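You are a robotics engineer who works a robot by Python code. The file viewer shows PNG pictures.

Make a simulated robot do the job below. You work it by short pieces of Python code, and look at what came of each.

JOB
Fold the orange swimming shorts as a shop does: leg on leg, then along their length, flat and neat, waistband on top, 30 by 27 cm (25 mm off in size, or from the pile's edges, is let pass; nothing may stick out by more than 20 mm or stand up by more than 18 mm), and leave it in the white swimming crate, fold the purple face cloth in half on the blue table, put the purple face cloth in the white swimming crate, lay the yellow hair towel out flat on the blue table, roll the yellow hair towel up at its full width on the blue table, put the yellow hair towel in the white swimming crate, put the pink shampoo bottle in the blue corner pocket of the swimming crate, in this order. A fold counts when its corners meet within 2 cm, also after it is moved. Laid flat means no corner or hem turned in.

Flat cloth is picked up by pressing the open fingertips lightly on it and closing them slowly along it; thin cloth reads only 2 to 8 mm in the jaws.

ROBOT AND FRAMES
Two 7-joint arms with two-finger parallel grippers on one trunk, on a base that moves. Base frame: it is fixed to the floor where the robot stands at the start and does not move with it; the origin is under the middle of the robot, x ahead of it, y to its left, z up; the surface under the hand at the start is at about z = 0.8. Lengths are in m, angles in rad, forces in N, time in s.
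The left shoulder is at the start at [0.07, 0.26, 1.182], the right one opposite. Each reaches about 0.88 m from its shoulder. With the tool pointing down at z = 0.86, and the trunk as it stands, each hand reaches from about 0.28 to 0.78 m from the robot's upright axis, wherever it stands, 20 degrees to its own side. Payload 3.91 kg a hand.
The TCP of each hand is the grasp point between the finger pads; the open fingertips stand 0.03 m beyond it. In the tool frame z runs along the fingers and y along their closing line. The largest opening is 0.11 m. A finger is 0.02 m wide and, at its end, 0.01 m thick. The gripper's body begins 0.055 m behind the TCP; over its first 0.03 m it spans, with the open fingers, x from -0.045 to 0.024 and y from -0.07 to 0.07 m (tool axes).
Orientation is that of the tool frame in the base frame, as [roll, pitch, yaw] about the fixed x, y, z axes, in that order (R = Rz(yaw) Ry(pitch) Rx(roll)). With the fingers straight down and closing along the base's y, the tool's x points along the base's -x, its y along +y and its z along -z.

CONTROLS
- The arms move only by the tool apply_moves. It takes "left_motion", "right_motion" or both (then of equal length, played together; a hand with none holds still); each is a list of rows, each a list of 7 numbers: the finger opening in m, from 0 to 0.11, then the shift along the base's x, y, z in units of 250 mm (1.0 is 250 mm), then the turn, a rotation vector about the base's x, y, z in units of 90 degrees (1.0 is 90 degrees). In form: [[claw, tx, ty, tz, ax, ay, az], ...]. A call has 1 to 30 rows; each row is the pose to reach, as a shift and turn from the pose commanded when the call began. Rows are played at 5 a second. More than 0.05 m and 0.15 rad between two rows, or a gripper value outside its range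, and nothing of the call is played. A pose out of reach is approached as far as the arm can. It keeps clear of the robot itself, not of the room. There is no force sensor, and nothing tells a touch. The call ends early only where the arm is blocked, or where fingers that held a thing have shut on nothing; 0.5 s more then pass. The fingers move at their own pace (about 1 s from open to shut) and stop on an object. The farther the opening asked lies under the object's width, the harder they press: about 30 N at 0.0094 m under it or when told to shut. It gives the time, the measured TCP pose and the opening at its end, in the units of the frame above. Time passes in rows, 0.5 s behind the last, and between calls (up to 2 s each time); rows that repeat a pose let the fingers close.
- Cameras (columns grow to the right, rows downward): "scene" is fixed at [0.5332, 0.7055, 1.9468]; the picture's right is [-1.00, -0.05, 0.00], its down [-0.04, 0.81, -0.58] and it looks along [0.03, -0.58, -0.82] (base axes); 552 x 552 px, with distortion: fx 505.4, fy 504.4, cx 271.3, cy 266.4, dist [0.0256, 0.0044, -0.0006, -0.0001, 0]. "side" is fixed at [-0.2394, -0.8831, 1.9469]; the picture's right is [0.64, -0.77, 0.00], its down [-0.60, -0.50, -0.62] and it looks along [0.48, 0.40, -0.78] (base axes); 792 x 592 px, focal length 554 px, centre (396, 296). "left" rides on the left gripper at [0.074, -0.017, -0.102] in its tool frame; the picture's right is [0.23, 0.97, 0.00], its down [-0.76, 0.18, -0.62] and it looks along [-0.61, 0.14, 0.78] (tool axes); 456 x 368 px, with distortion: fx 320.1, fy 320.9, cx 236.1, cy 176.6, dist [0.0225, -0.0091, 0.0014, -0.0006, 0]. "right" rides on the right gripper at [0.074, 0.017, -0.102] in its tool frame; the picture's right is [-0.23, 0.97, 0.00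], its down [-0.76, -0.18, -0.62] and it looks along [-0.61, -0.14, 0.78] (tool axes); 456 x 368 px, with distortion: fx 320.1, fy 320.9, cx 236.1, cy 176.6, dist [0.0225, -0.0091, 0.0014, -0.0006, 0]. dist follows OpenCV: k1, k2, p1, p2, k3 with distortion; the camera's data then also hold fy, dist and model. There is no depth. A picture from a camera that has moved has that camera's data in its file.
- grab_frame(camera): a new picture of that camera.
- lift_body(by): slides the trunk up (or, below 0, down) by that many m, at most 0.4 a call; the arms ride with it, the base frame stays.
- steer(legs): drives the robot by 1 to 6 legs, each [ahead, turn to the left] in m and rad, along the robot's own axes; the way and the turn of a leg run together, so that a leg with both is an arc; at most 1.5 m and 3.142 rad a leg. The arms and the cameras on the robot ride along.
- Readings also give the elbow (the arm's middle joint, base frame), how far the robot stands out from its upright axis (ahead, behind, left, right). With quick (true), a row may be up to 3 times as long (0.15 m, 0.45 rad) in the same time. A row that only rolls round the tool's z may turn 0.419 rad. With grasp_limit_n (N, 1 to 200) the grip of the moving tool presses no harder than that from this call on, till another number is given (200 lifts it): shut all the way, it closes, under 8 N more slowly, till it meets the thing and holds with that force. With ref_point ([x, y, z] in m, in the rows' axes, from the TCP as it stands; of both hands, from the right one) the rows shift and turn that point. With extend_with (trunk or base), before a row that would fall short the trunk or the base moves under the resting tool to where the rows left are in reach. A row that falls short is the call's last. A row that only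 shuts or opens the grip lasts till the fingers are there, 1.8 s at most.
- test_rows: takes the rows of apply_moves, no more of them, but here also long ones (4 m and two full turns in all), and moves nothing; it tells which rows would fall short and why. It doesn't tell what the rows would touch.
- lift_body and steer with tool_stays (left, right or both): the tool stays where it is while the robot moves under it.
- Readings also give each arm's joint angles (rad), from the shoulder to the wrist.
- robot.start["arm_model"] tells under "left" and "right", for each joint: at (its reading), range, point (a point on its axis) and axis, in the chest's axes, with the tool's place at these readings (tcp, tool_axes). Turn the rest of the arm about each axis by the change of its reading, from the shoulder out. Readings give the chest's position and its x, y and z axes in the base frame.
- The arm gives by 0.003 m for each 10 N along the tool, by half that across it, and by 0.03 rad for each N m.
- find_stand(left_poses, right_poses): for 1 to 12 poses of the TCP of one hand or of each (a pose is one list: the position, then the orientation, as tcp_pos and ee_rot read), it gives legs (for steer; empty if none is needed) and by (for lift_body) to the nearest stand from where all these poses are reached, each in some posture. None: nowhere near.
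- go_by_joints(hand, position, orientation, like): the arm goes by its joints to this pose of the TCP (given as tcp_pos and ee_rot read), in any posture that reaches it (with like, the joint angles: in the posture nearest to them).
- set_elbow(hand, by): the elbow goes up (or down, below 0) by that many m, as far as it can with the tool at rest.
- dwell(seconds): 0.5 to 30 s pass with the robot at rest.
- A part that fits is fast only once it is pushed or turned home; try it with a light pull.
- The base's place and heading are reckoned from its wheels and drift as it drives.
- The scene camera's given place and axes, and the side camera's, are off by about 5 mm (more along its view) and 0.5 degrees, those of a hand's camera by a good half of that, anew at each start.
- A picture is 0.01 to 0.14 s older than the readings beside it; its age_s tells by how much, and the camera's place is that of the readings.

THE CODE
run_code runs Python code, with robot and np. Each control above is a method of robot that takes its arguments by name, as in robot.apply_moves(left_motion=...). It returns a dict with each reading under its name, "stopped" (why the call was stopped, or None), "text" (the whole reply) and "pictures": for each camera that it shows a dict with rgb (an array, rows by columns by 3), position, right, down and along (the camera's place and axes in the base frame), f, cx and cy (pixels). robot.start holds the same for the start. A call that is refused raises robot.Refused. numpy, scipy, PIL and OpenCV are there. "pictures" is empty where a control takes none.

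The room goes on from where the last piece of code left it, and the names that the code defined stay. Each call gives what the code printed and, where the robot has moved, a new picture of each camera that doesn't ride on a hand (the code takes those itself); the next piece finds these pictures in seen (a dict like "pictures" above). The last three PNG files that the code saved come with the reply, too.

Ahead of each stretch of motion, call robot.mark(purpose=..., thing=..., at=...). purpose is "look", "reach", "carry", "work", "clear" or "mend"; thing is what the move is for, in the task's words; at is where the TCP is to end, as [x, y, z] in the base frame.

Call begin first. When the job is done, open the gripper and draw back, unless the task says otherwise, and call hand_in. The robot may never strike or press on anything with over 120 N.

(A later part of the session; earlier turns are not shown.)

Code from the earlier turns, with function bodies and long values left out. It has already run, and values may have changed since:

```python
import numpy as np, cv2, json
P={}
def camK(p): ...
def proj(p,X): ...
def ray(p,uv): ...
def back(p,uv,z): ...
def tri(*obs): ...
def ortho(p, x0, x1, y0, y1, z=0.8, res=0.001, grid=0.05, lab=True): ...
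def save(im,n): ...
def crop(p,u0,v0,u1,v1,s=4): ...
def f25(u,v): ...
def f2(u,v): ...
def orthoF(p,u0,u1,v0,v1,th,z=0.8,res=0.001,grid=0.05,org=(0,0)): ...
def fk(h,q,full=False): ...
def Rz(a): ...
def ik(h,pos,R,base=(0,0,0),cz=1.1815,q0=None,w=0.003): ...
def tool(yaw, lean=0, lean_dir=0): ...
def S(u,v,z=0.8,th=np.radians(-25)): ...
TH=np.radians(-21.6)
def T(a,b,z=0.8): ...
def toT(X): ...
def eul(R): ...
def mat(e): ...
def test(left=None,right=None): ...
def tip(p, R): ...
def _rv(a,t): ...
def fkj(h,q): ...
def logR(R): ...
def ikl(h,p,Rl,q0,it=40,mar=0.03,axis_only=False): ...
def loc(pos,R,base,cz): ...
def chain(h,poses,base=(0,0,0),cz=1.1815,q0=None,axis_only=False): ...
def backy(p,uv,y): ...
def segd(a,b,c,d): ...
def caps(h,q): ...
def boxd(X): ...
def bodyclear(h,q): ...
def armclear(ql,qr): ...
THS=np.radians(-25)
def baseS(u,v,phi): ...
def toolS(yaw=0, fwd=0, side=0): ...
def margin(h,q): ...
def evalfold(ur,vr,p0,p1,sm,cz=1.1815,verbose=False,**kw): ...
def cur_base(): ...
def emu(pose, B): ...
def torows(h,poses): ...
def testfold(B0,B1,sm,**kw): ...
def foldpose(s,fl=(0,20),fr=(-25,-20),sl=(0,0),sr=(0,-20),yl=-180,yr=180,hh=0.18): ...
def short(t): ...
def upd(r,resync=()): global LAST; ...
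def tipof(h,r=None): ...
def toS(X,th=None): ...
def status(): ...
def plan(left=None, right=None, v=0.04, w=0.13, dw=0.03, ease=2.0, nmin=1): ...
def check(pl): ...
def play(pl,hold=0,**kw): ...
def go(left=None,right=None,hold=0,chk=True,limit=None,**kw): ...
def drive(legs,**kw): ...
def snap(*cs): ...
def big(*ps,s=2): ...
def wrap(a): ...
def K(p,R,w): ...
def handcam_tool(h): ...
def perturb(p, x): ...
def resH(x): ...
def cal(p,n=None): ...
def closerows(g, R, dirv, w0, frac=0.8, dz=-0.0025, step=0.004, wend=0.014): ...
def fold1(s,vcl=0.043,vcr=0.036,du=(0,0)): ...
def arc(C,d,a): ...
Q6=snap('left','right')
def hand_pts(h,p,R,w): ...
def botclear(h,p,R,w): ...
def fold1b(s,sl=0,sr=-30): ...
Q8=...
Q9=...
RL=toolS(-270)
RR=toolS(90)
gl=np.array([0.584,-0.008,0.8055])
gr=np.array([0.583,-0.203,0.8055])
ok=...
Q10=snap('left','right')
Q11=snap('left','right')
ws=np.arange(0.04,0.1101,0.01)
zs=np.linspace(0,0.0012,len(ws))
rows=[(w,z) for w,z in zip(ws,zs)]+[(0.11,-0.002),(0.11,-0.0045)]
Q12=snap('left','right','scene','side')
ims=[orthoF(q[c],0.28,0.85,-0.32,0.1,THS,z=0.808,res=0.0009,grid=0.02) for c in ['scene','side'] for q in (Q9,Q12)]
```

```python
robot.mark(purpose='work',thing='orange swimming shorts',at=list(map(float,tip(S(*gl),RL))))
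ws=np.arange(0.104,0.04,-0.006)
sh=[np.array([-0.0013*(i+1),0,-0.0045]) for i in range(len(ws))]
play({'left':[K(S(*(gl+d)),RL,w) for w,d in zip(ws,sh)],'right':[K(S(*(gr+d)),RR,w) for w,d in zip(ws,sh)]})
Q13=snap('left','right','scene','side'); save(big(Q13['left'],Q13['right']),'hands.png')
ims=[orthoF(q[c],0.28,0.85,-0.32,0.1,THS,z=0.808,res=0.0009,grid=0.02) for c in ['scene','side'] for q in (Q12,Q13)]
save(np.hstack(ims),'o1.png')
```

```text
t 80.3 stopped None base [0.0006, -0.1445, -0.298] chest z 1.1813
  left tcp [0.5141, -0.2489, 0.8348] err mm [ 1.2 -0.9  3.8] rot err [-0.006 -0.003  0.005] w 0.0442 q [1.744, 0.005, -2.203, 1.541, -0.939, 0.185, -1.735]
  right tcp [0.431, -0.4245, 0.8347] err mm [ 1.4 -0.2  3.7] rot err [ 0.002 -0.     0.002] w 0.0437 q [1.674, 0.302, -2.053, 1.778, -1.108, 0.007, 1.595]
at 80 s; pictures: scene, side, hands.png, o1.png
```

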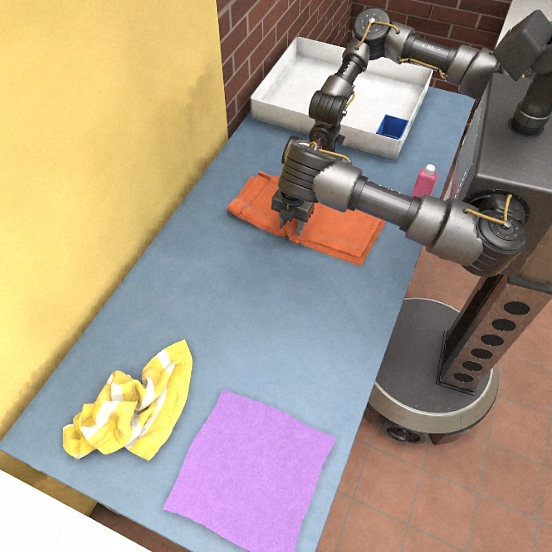

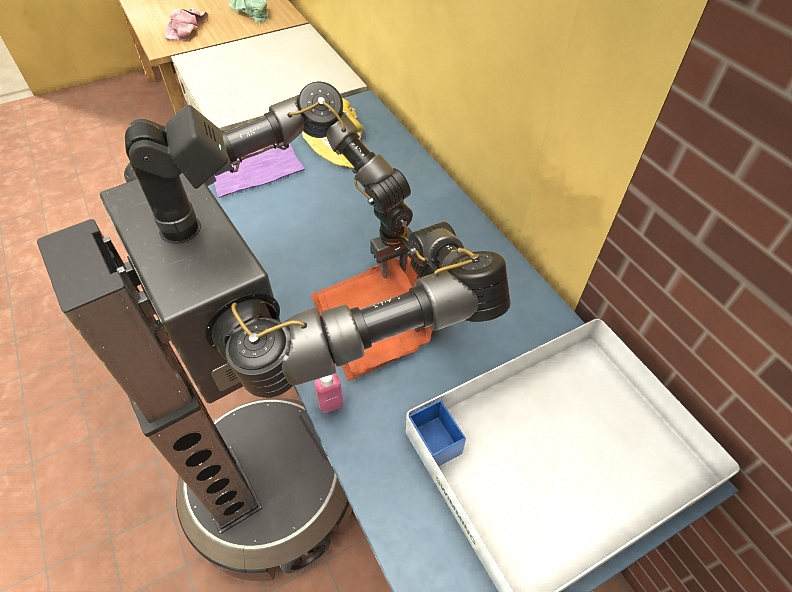

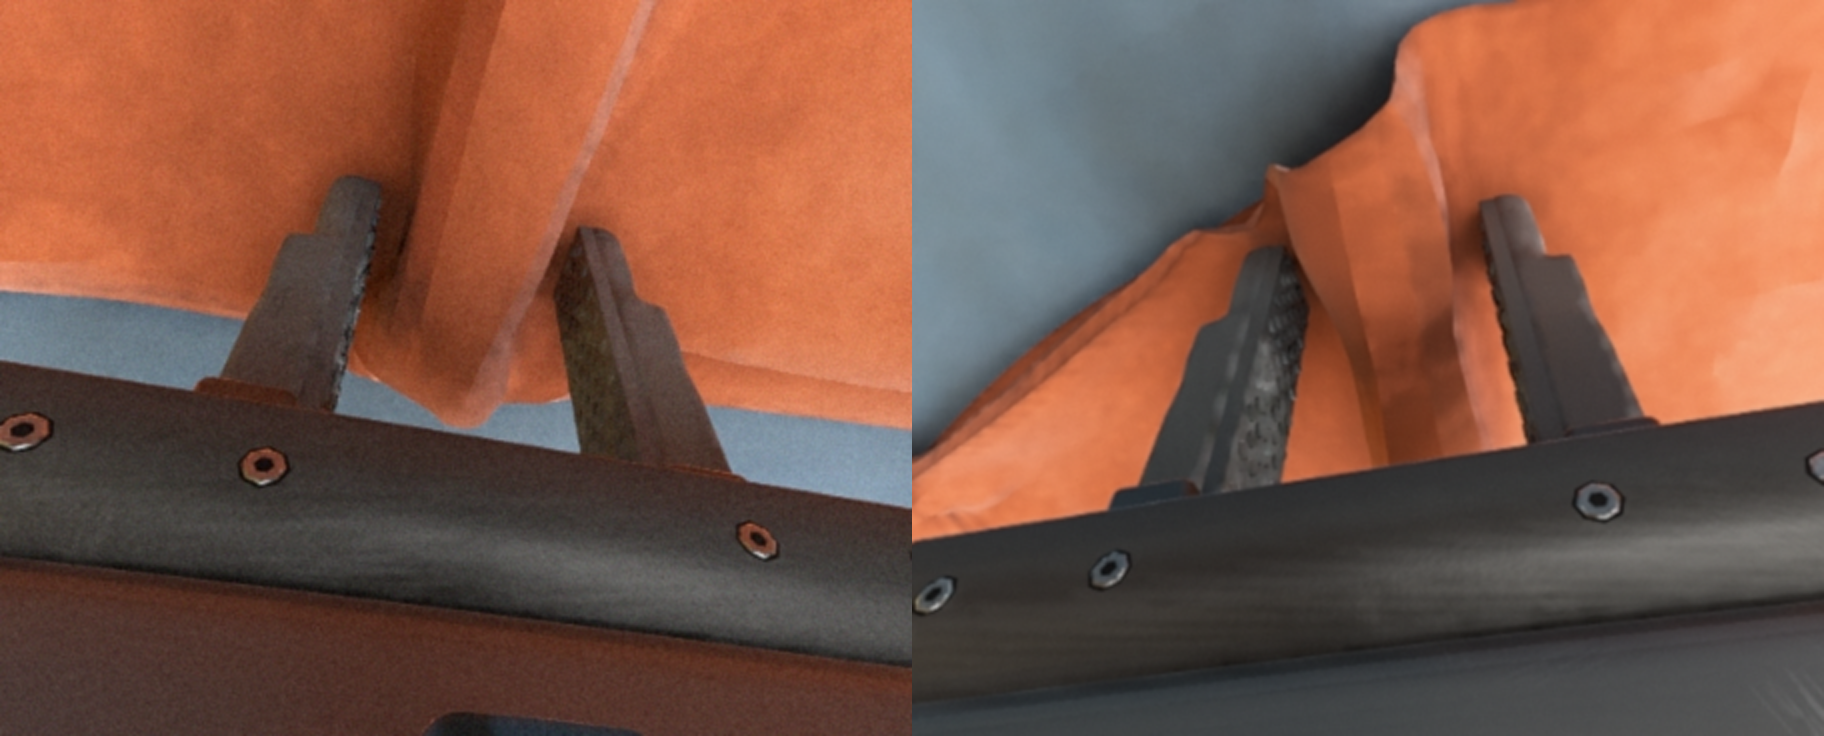

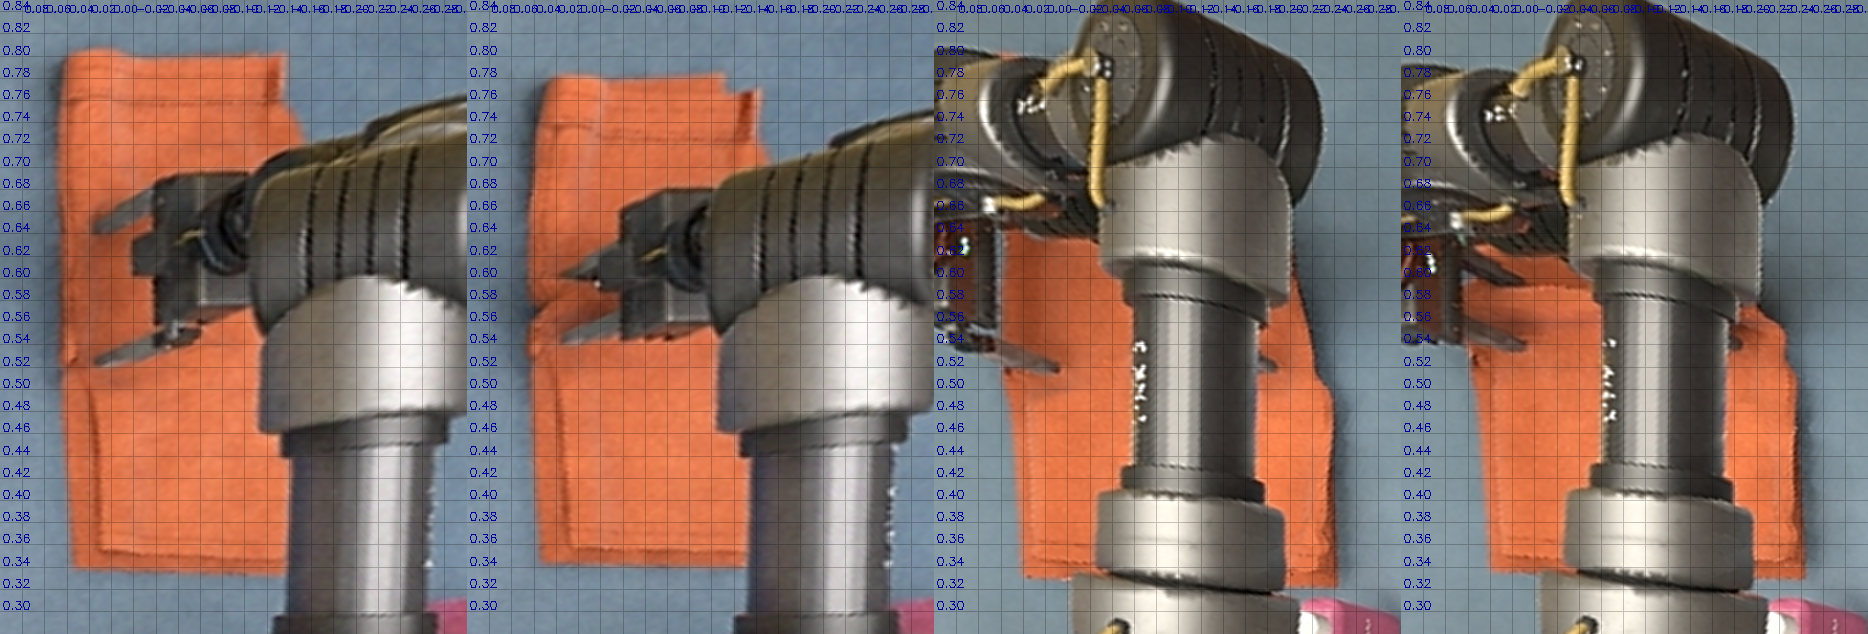

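```python
ws=[0.038,0.032,0.026,0.02,0.014,0.0,0.0]
sh=[np.array([-0.0143+0.0013*(i+1),0,-0.0055]) for i in range(5)]; sh+=[sh[-1]+[0.0013,0,0.001],sh[-1]+[0.0026,0,0.002]]
play({'left':[K(S(*(gl+d)),RL,w) for w,d in zip(ws,sh)],'right':[K(S(*(gr+d)),RR,w) for w,d in zip(ws,sh)]})
Q14=snap('left','right','scene','side'); save(big(Q14['left'],Q14['right']),'hands.png')
save(np.vstack([crop(Q14['scene'],205,160,400,280,8)]),'c1.png')
save(np.vstack([crop(Q14['side'],295,240,490,390,8)]),'c2.png')
```

```text
t 82.4 stopped None base [0.0005, -0.1445, -0.3] chest z 1.1814
  left tcp [0.5192, -0.2517, 0.8351] err mm [-2.   0.2  3.1] rot err [-0.002  0.003  0.002] w 0.0102 q [1.74, -0.007, -2.208, 1.499, -0.939, 0.215, -1.761]
  right tcp [0.4364, -0.4264, 0.8369] err mm [-1.5  1.8  4.9] rot err [ 0.002 -0.003  0.003] w 0.0106 q [1.686, 0.293, -2.07, 1.756, -1.091, 0.026, 1.576]
at 82 s; pictures: scene, side, hands.png, c1.png, c2.png
```

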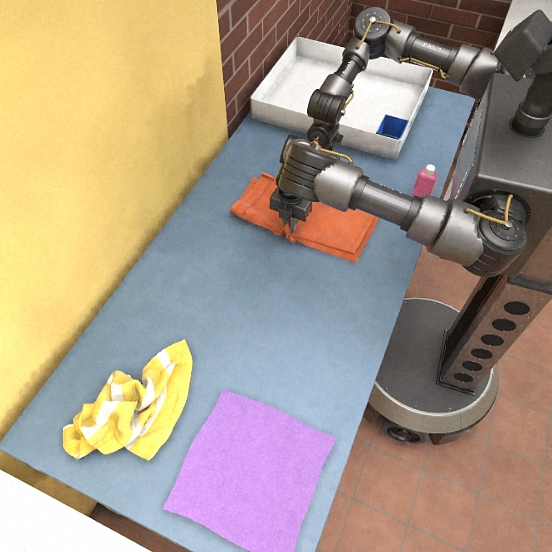

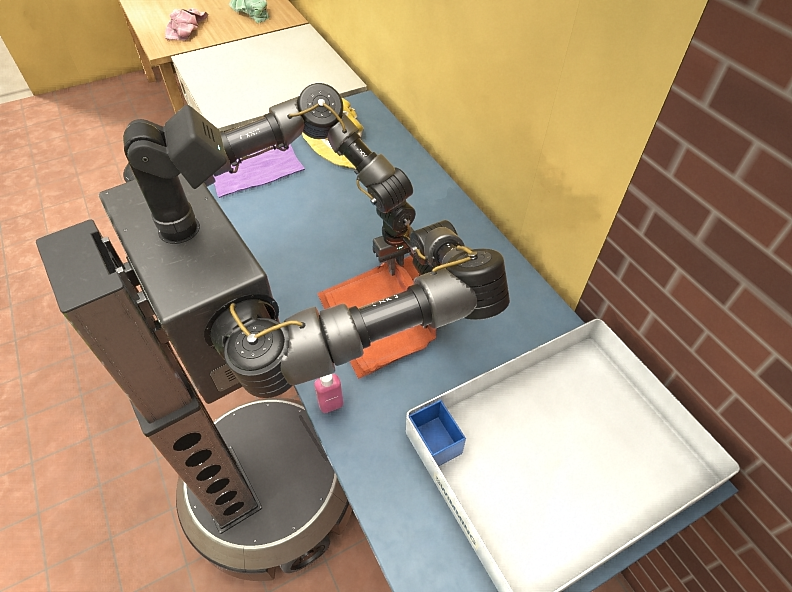

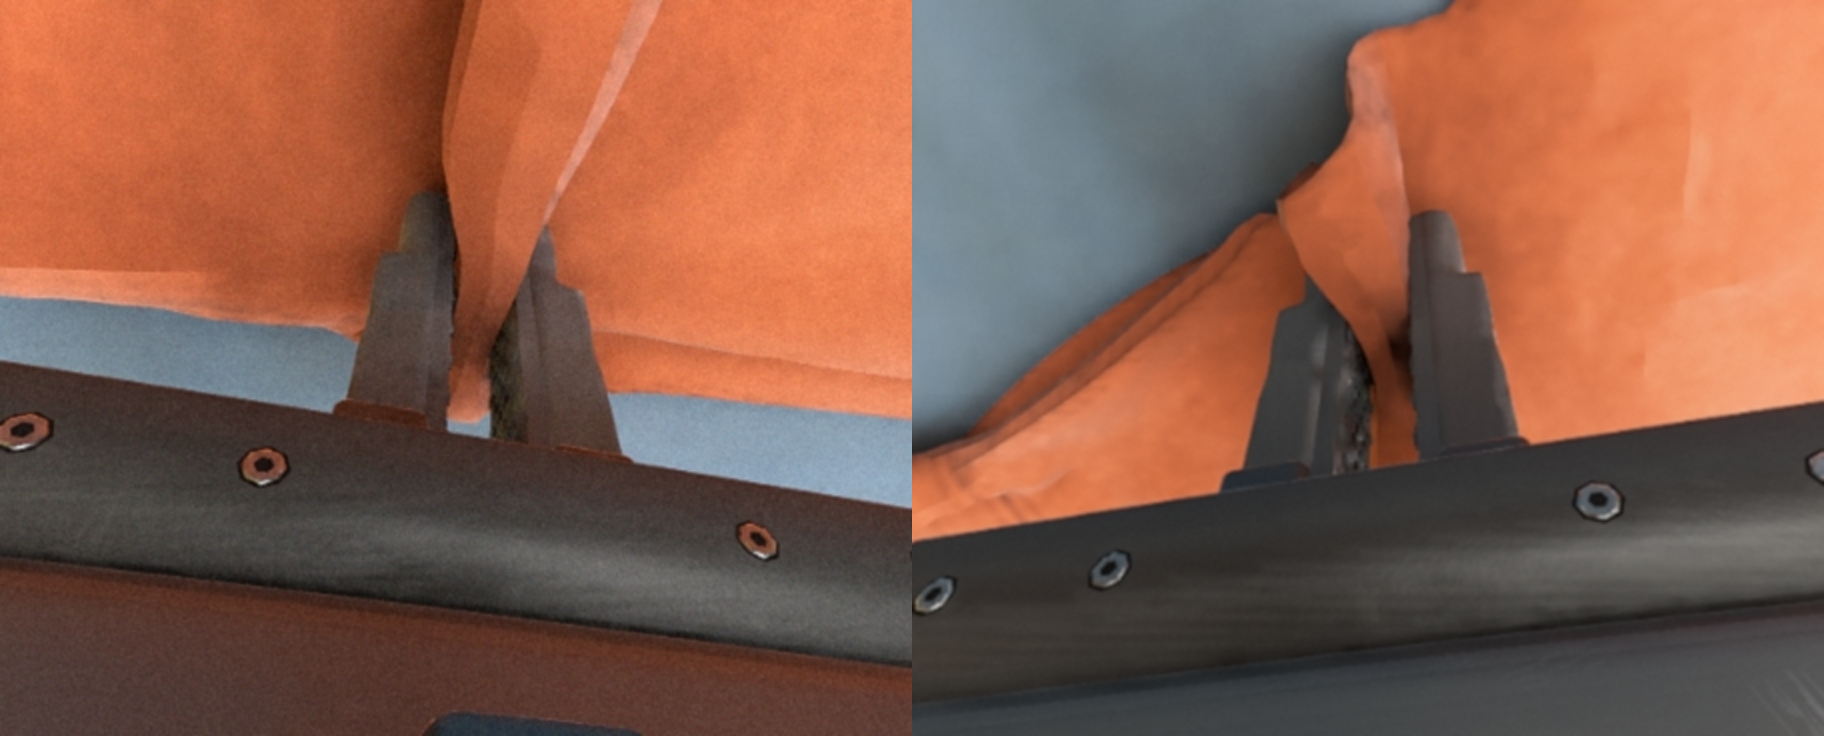

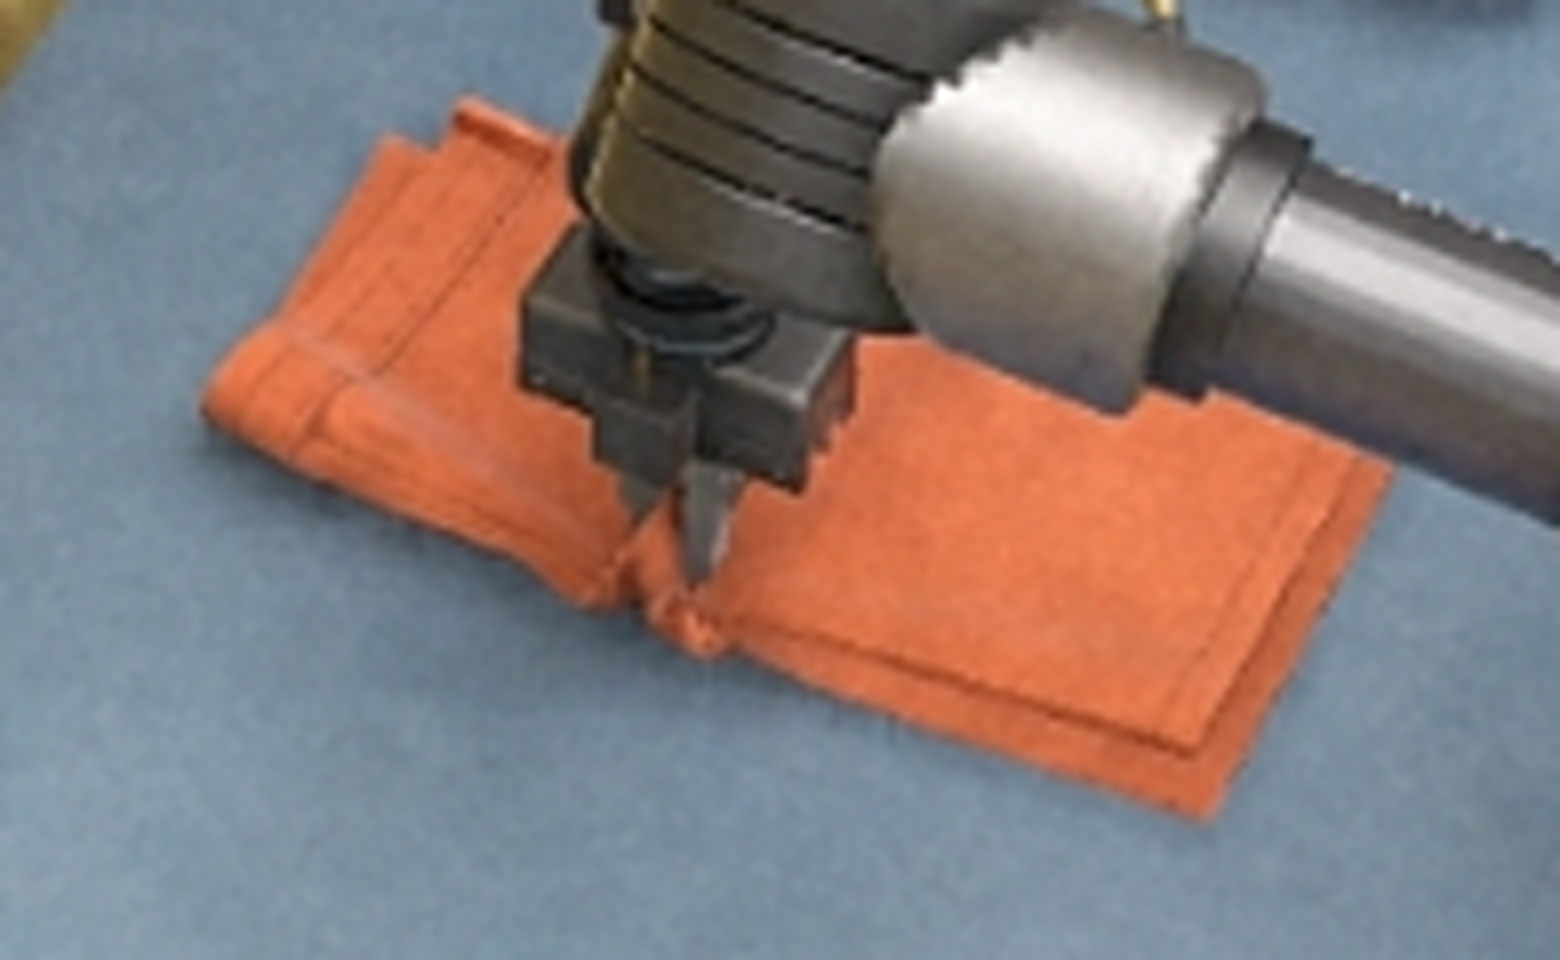

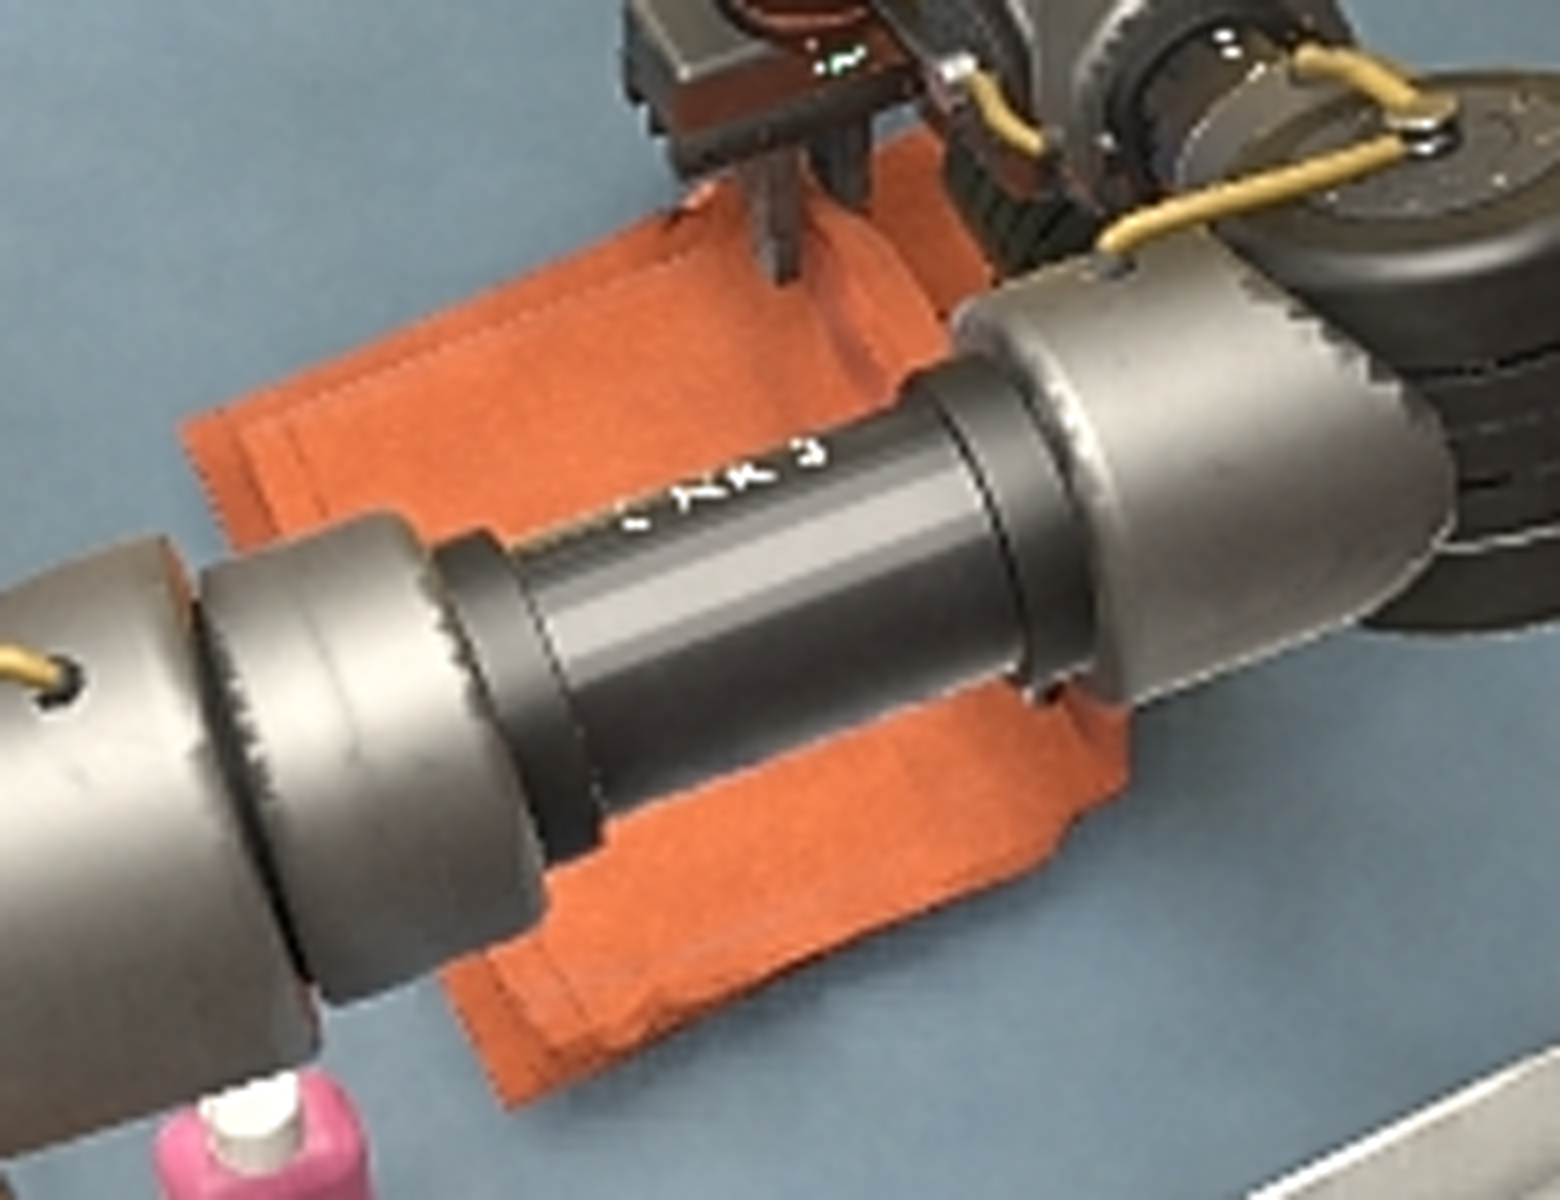

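```python
gl2=toS(tipof('left')); gr2=toS(tipof('right')); print(gl2,gr2)
robot.mark(purpose='work',thing='orange swimming shorts',at=list(map(float,S(0.578,-0.008,1.17))))
go([K(S(0.578,-0.007,0.90),toolS(-270,-5),0)],[K(S(0.577,-0.204,0.90),toolS(90,-5),0)],v=0.02,ease=2.5)
Q15=snap('left','right','scene','side'); save(big(Q15['left'],Q15['right']),'hands.png')
save(np.vstack([crop(Q15['scene'],205,140,400,280,8)]),'c1.png')
save(np.vstack([crop(Q15['side'],295,220,490,390,7)]),'c2.png')
```

```text
[ 0.577 -0.009  0.805] [ 0.576 -0.202  0.807]
8 rows: every row is in reach
t 84.4 stopped None base [0.0005, -0.1445, -0.3] chest z 1.1827
  left tcp [0.5181, -0.2504, 0.9307] err mm [-0.4 -0.9  0.8] rot err [ 0.002  0.003 -0.002] w 0.0099 q [1.929, 0.052, -2.108, 1.679, -1.012, 0.218, -1.669]
  right tcp [0.4348, -0.4273, 0.9303] err mm [0.4 0.3 0.4] rot err [0.005 0.005 0.002] w 0.0076 q [1.871, 0.328, -1.99, 1.918, -1.185, 0.08, 1.7]
at 87 s; pictures: scene, side, hands.png, c1.png, c2.png
```

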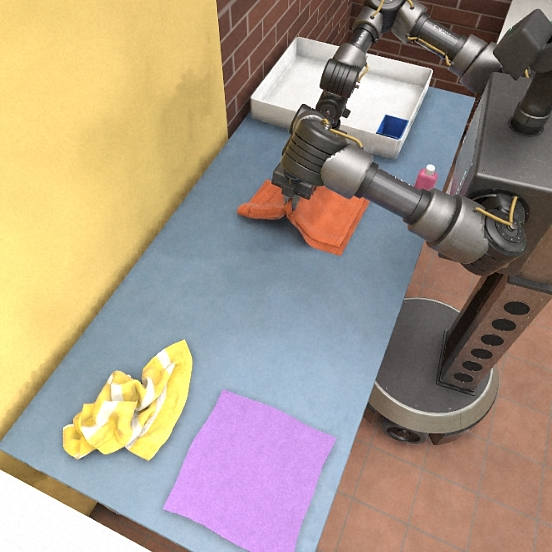

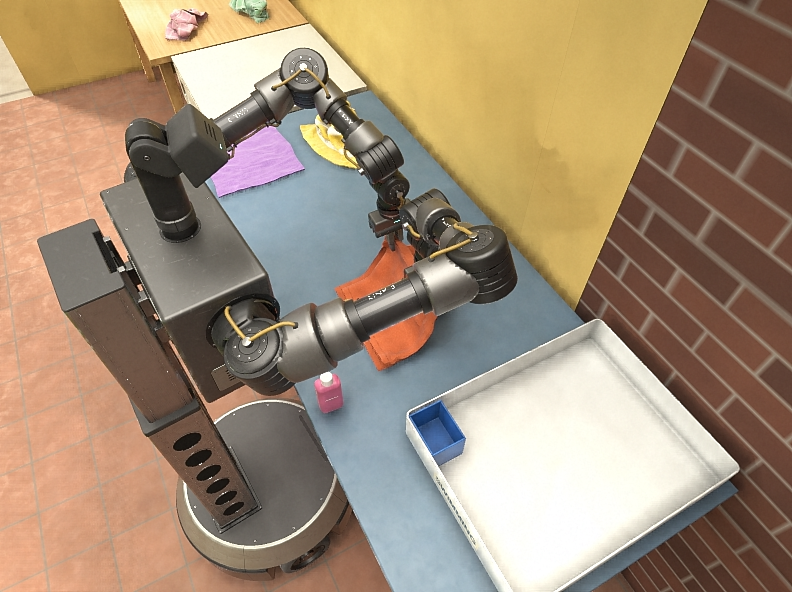

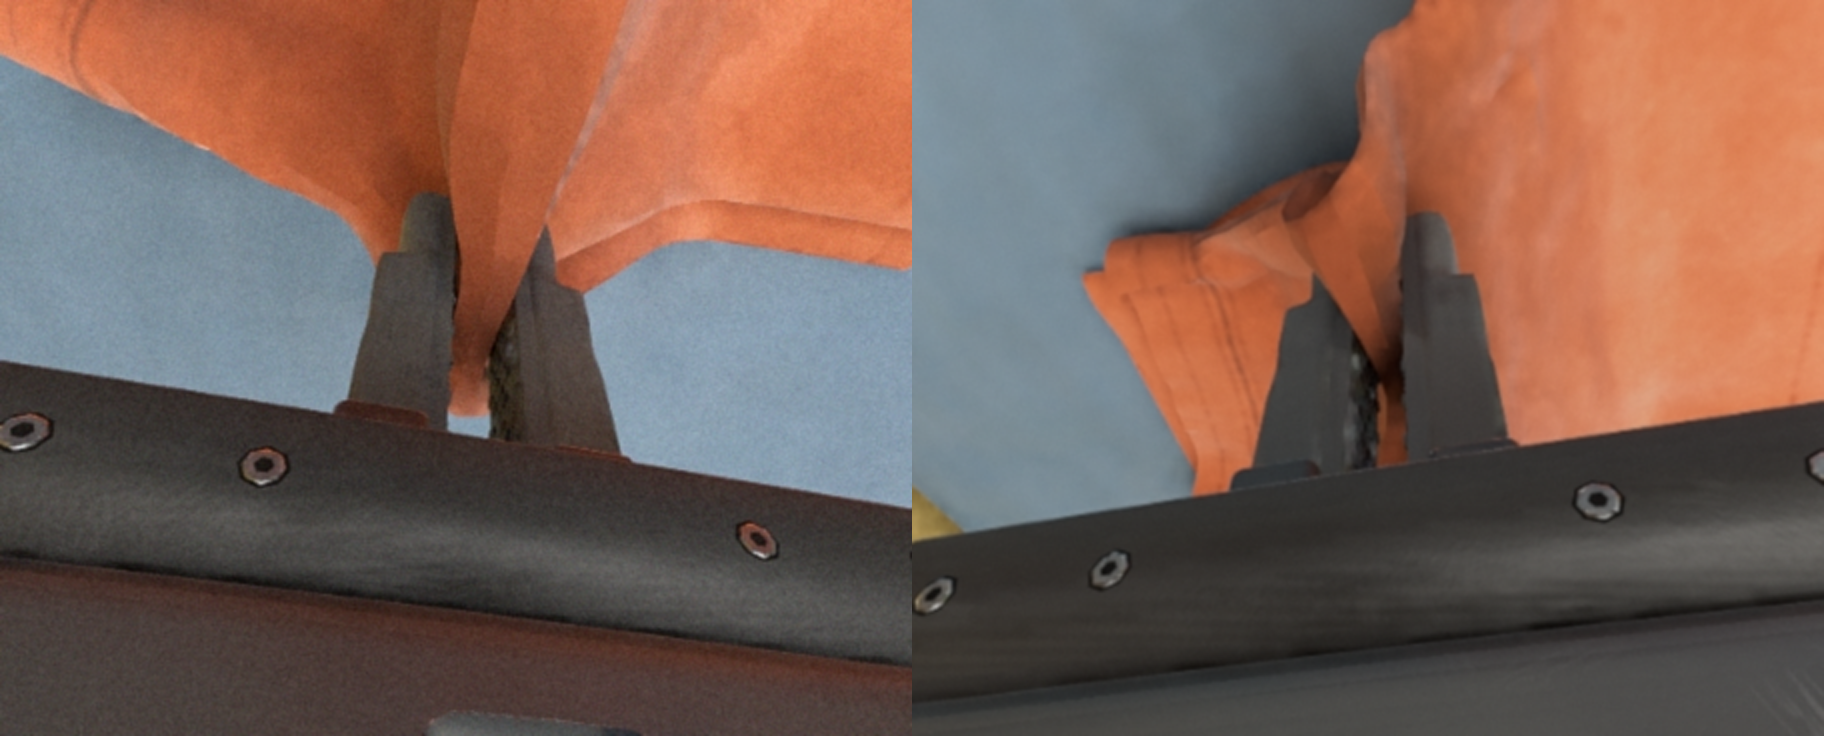

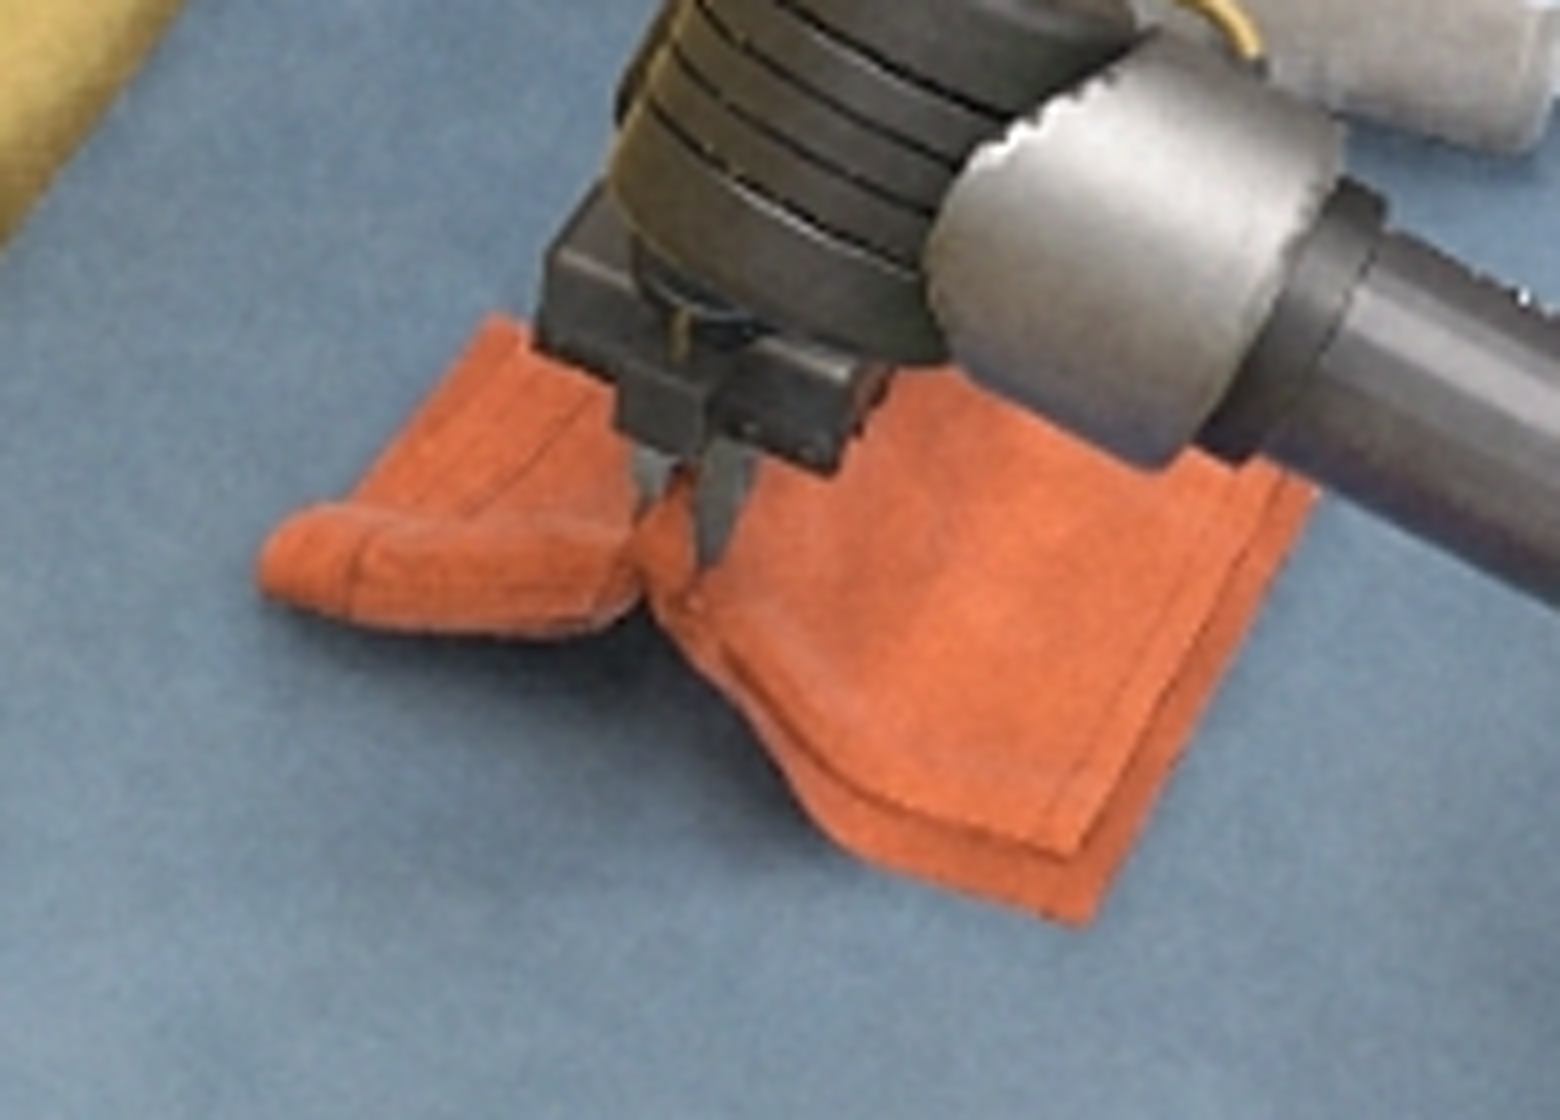

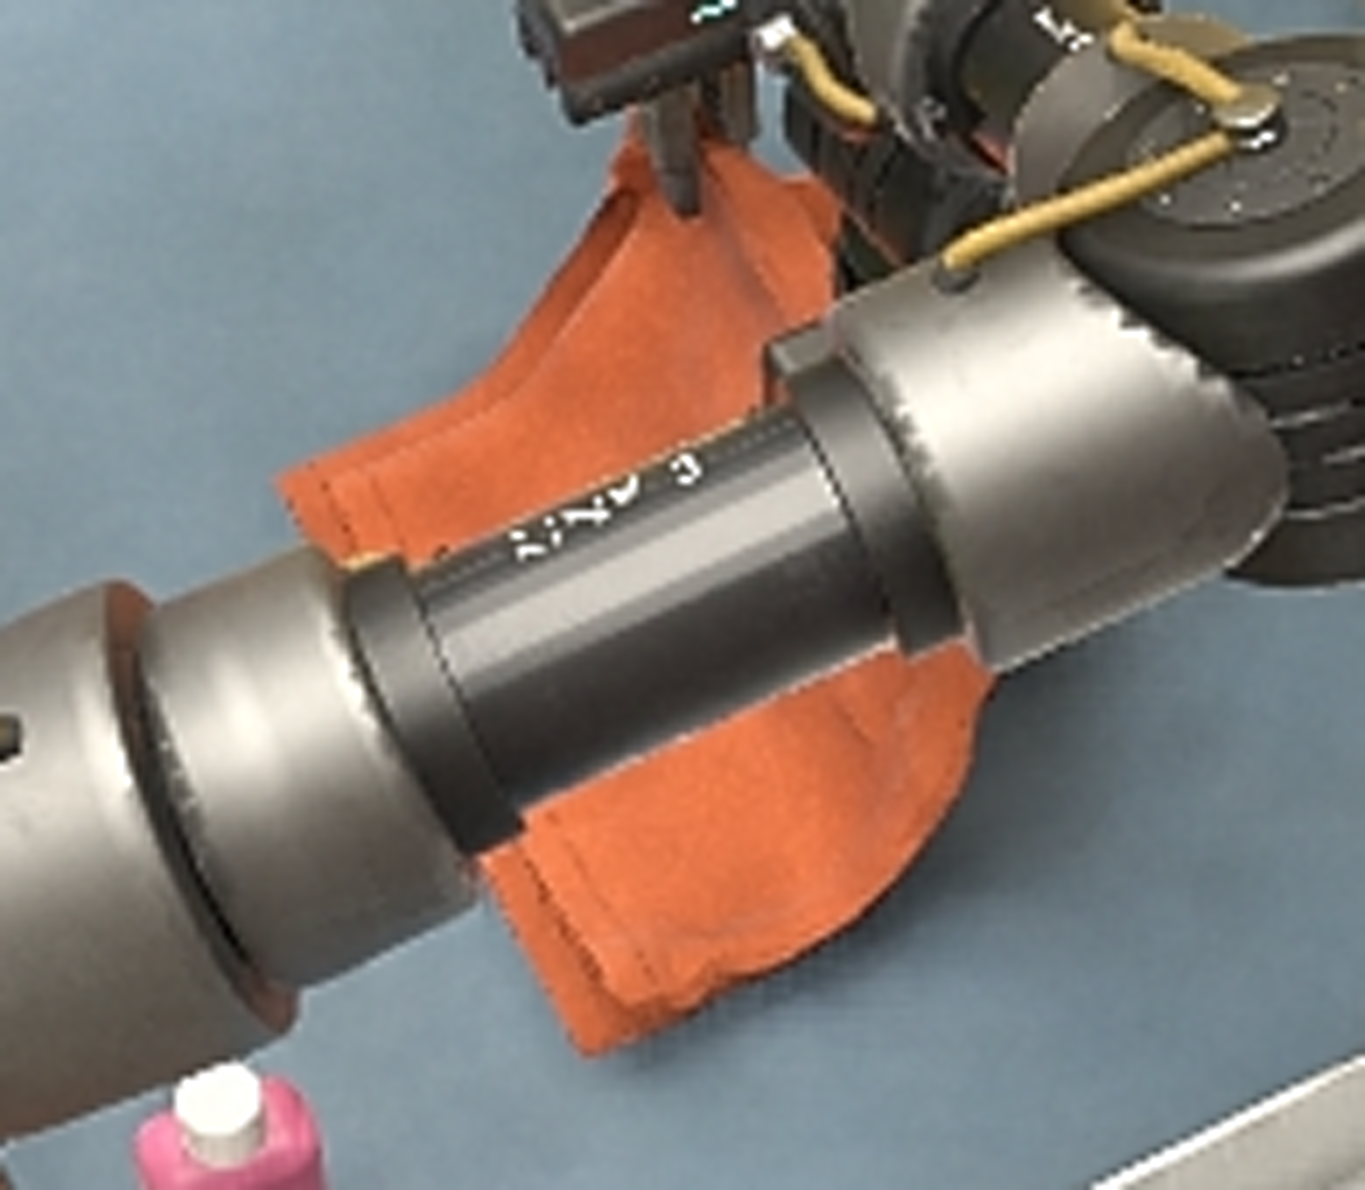

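```python
X,r=tri((P['scene'],f25(1350,62)),(cal(Q8['left']),f2(720,432))); print('green cloth',toT(X),r)
print('white table corner',toT(back(P['scene'],[f25(1226,165),f25(1278,0),f25(1305,208)],X[2])))
print('legs on floor',toT(back(cal(Q6['left']),[f2(692,405),f2(843,413),f2(880,402),f2(911,370)],0.0)))
print('table leg in scene',[toT(back(P['scene'],f25(1140,420),z)).round(2) for z in (0.4,0.5,0.6,0.7)],[toT(back(P['scene'],f25(1112,490),z)).round(2) for z in (0.2,0.3,0.4,0.5)])
def toolT(yaw=0,fwd=0,side=0): return Rz(TH-THS)@toolS(yaw,fwd,side)
def baseT(a,b,phi): p=T(a,b); return (p[0],p[1],TH+np.radians(phi))
B=baseT(0.144,-0.47,-18)
keys=[(0.56,1.14,-15),(0.70,1.12,-22),(0.85,1.07,-30),(0.82,1.02,-30),(0.74,0.92,-38),(0.64,0.825,-48),(0.58,0.84,-48)]
L=[emu(K(T(a,-0.542,z),toolT(-270,f),0),B) for a,z,f in keys]; Rr=[emu(K(T(a,-0.739,z),toolT(90,f),0),B) for a,z,f in keys]
L0=K(S(0.55,-0.007,1.14),toolS(-270,-15),0); R0_=K(S(0.55,-0.204,1.14),toolS(90,-15),0)
print(short(test([L0]+L,[R0_]+Rr)['text']))
save(big(Q8['left'],Q6['left']),'hands.png')
```

```text
green cloth [ 0.073 -0.749  1.   ] [0.14272234606533757, 0.1427223460653372]
white table corner [[ 0.205 -0.751  1.   ]
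 [ 0.214 -1.183  1.   ]
 [ 0.101 -0.699  1.   ]]
legs on floor [[-0.996 -1.09   0.   ]
 [-1.008 -1.638  0.   ]
 [-0.943 -1.729  0.   ]
 [-0.782 -1.718  0.   ]]
table leg in scene [array([ 0.18, -0.95,  0.4 ]), array([ 0.18, -0.84,  0.5 ]), array([ 0.18, -0.72,  0.6 ]), array([ 0.19, -0.6 ,  0.7 ])] [array([ 0.18, -0.98,  0.2 ]), array([ 0.18, -0.87,  0.3 ]), array([ 0.18, -0.77,  0.4 ]), array([ 0.19, -0.67,  0.5 ])]
left hand would fall short: row 8 (row 8: joint 2, 5 at its end ; short by 0.064 m and 0.017 rad; the last pose is in reach with the trunk moved by 0.1 m)
at 88 s; pictures: scene, side, hands.png
```

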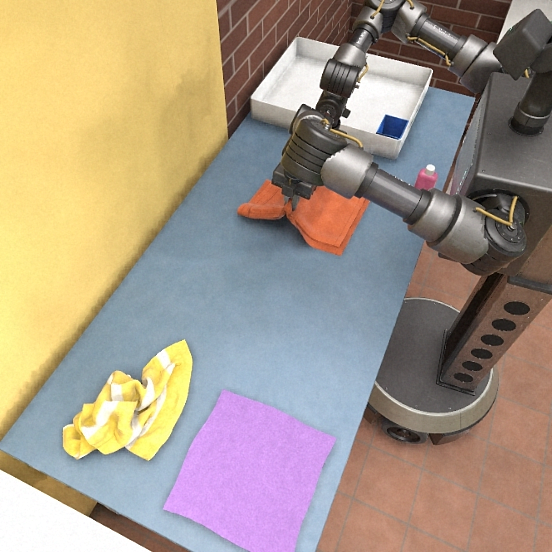

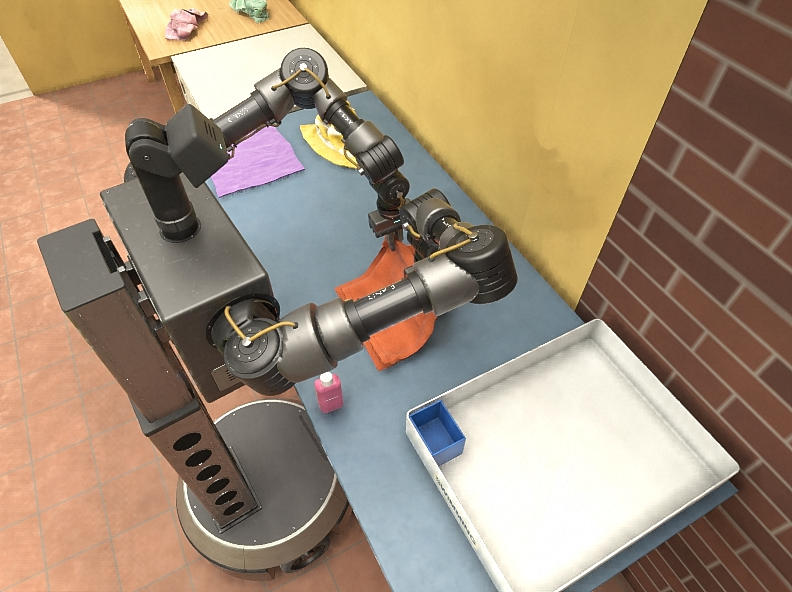

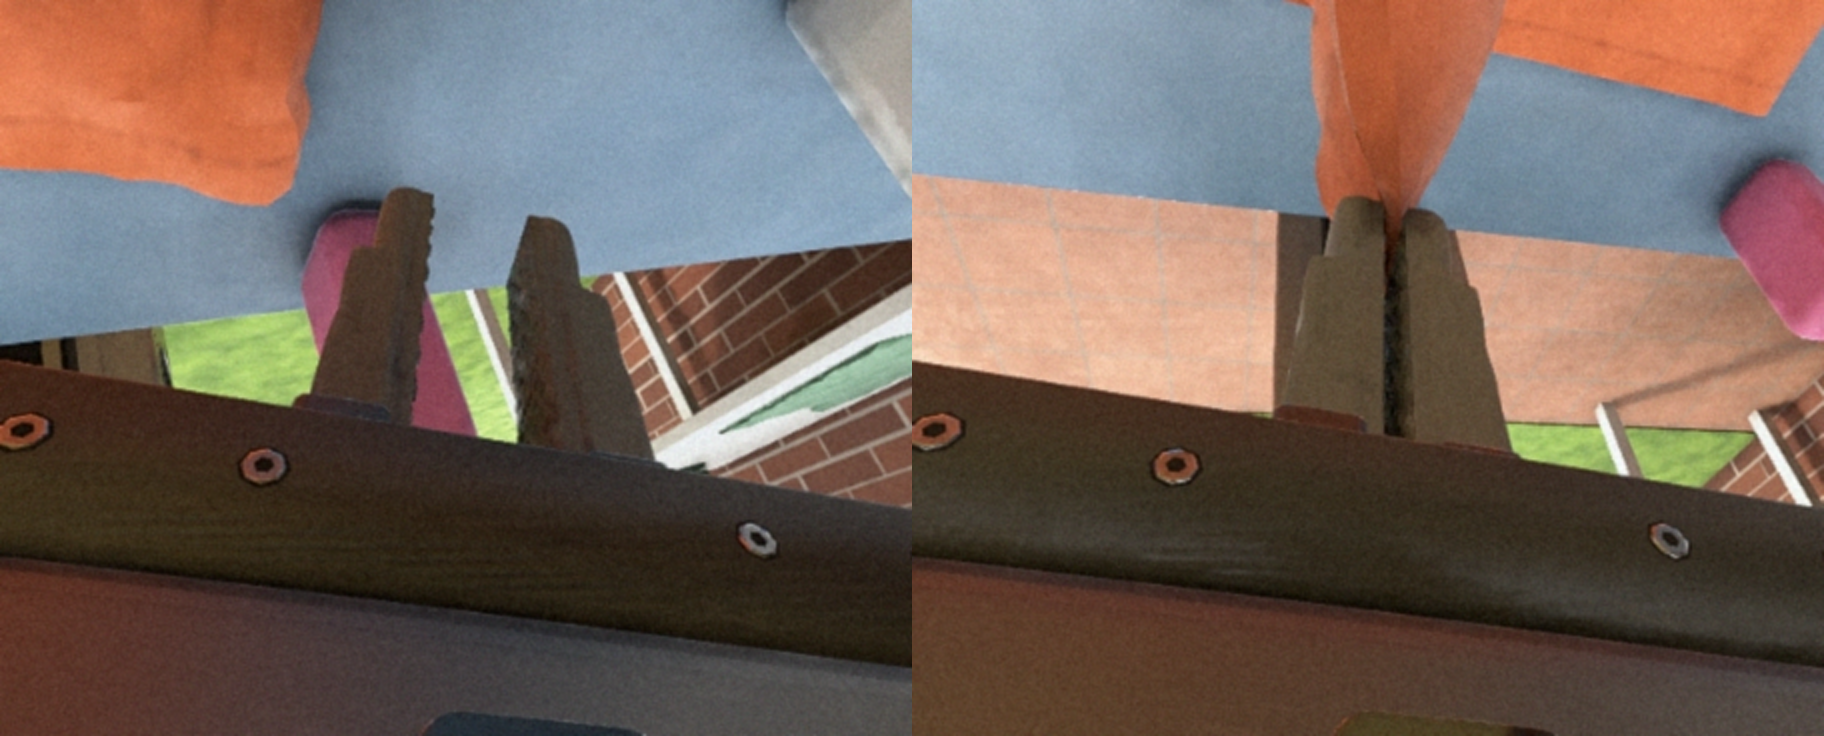

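```python
keys=[(0.56,1.14,-15),(0.70,1.12,-27),(0.85,1.07,-38),(0.82,1.02,-38),(0.74,0.92,-42),(0.64,0.825,-48),(0.58,0.84,-48),(0.57,0.93,-30)]
for a_r,b_r,ph in [(0.055,-0.5,-12),(0.09,-0.5,-12),(0.09,-0.45,-16),(0.09,-0.55,-8),(0.11,-0.5,-12)]:
    B=baseT(a_r,b_r,ph)
    L=[emu(K(T(a,-0.542,z),toolT(-270,f),0),B) for a,z,f in keys]; Rr=[emu(K(T(a,-0.739,z),toolT(90,f),0),B) for a,z,f in keys]
    print(a_r,b_r,ph,short(test([L0]+L,[R0_]+Rr)['text']))
```

```text
0.055 -0.5 -12 every row is in reach
0.09 -0.5 -12 left hand would fall short: row 8 (row 8: joint 2, 5 at its end ; short by 0.01 m and 0.0 rad; another posture of the arm reaches the last pose)
0.09 -0.45 -16 left hand would fall short: row 8 (row 8: joint 2, 5 at its end ; short by 0.015 m and 0.0 rad; another posture of the arm reaches the last pose)
0.09 -0.55 -8 every row is in reach
0.11 -0.5 -12 left hand would fall short: row 8 (row 8: joint 2, 5 at its end ; short by 0.031 m and 0.0 rad; another posture of the arm reaches the last pose)
at 88 s; pictures: scene, side
```

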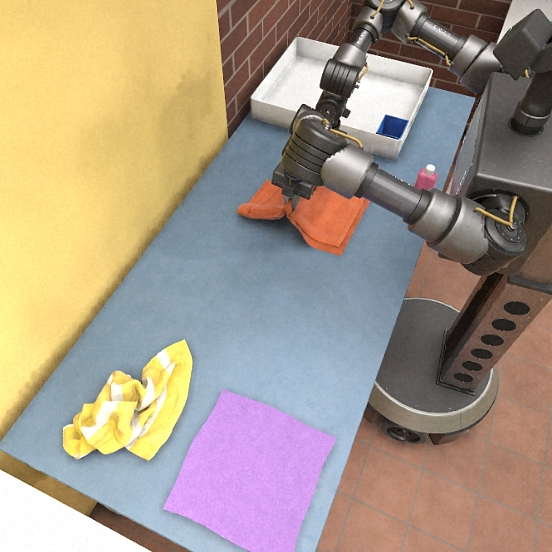

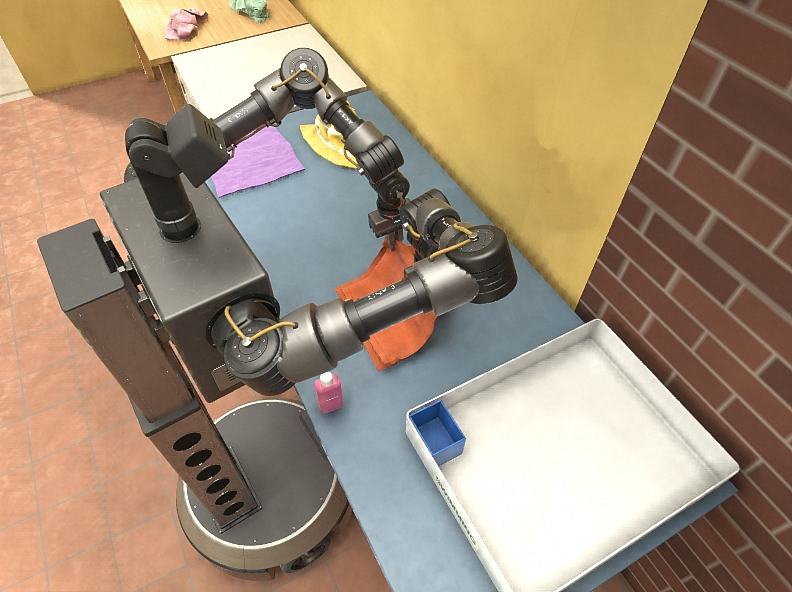

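```python
robot.mark(purpose='work',thing='orange swimming shorts',at=list(map(float,S(0.578,-0.008,1.17))))
go([K(S(0.578,-0.007,1.02),toolS(-270,-10),0),K(S(0.585,-0.007,1.14),toolS(-270,-17),0)],[K(S(0.577,-0.204,1.02),toolS(90,-10),0),K(S(0.584,-0.204,1.14),toolS(90,-17),0)],v=0.022,ease=3)
Q16=snap('left','right','scene','side'); save(big(Q16['left'],Q16['right']),'hands.png')
save(np.vstack([crop(Q16['scene'],205,110,400,280,7)]),'c1.png')
save(np.vstack([crop(Q16['side'],310,160,490,370,6)]),'c2.png')
```

```text
14 rows: every row is in reach
t 91.6 stopped None base [0.0005, -0.1445, -0.3] chest z 1.182
  left tcp [0.5195, -0.2503, 1.1686] err mm [ 0.2 -0.4 -0.1] rot err [0.004 0.004 0.   ] w 0.0099 q [2.375, 0.12, -1.944, 1.703, -1.155, 0.466, -1.684]
  right tcp [0.4359, -0.4275, 1.1688] err mm [0.8 0.5 0.1] rot err [0.006 0.005 0.   ] w 0.0076 q [2.463, 0.309, -2.007, 1.941, -1.183, 0.45, 1.719]
at 94 s; pictures: scene, side, hands.png, c1.png, c2.png
```

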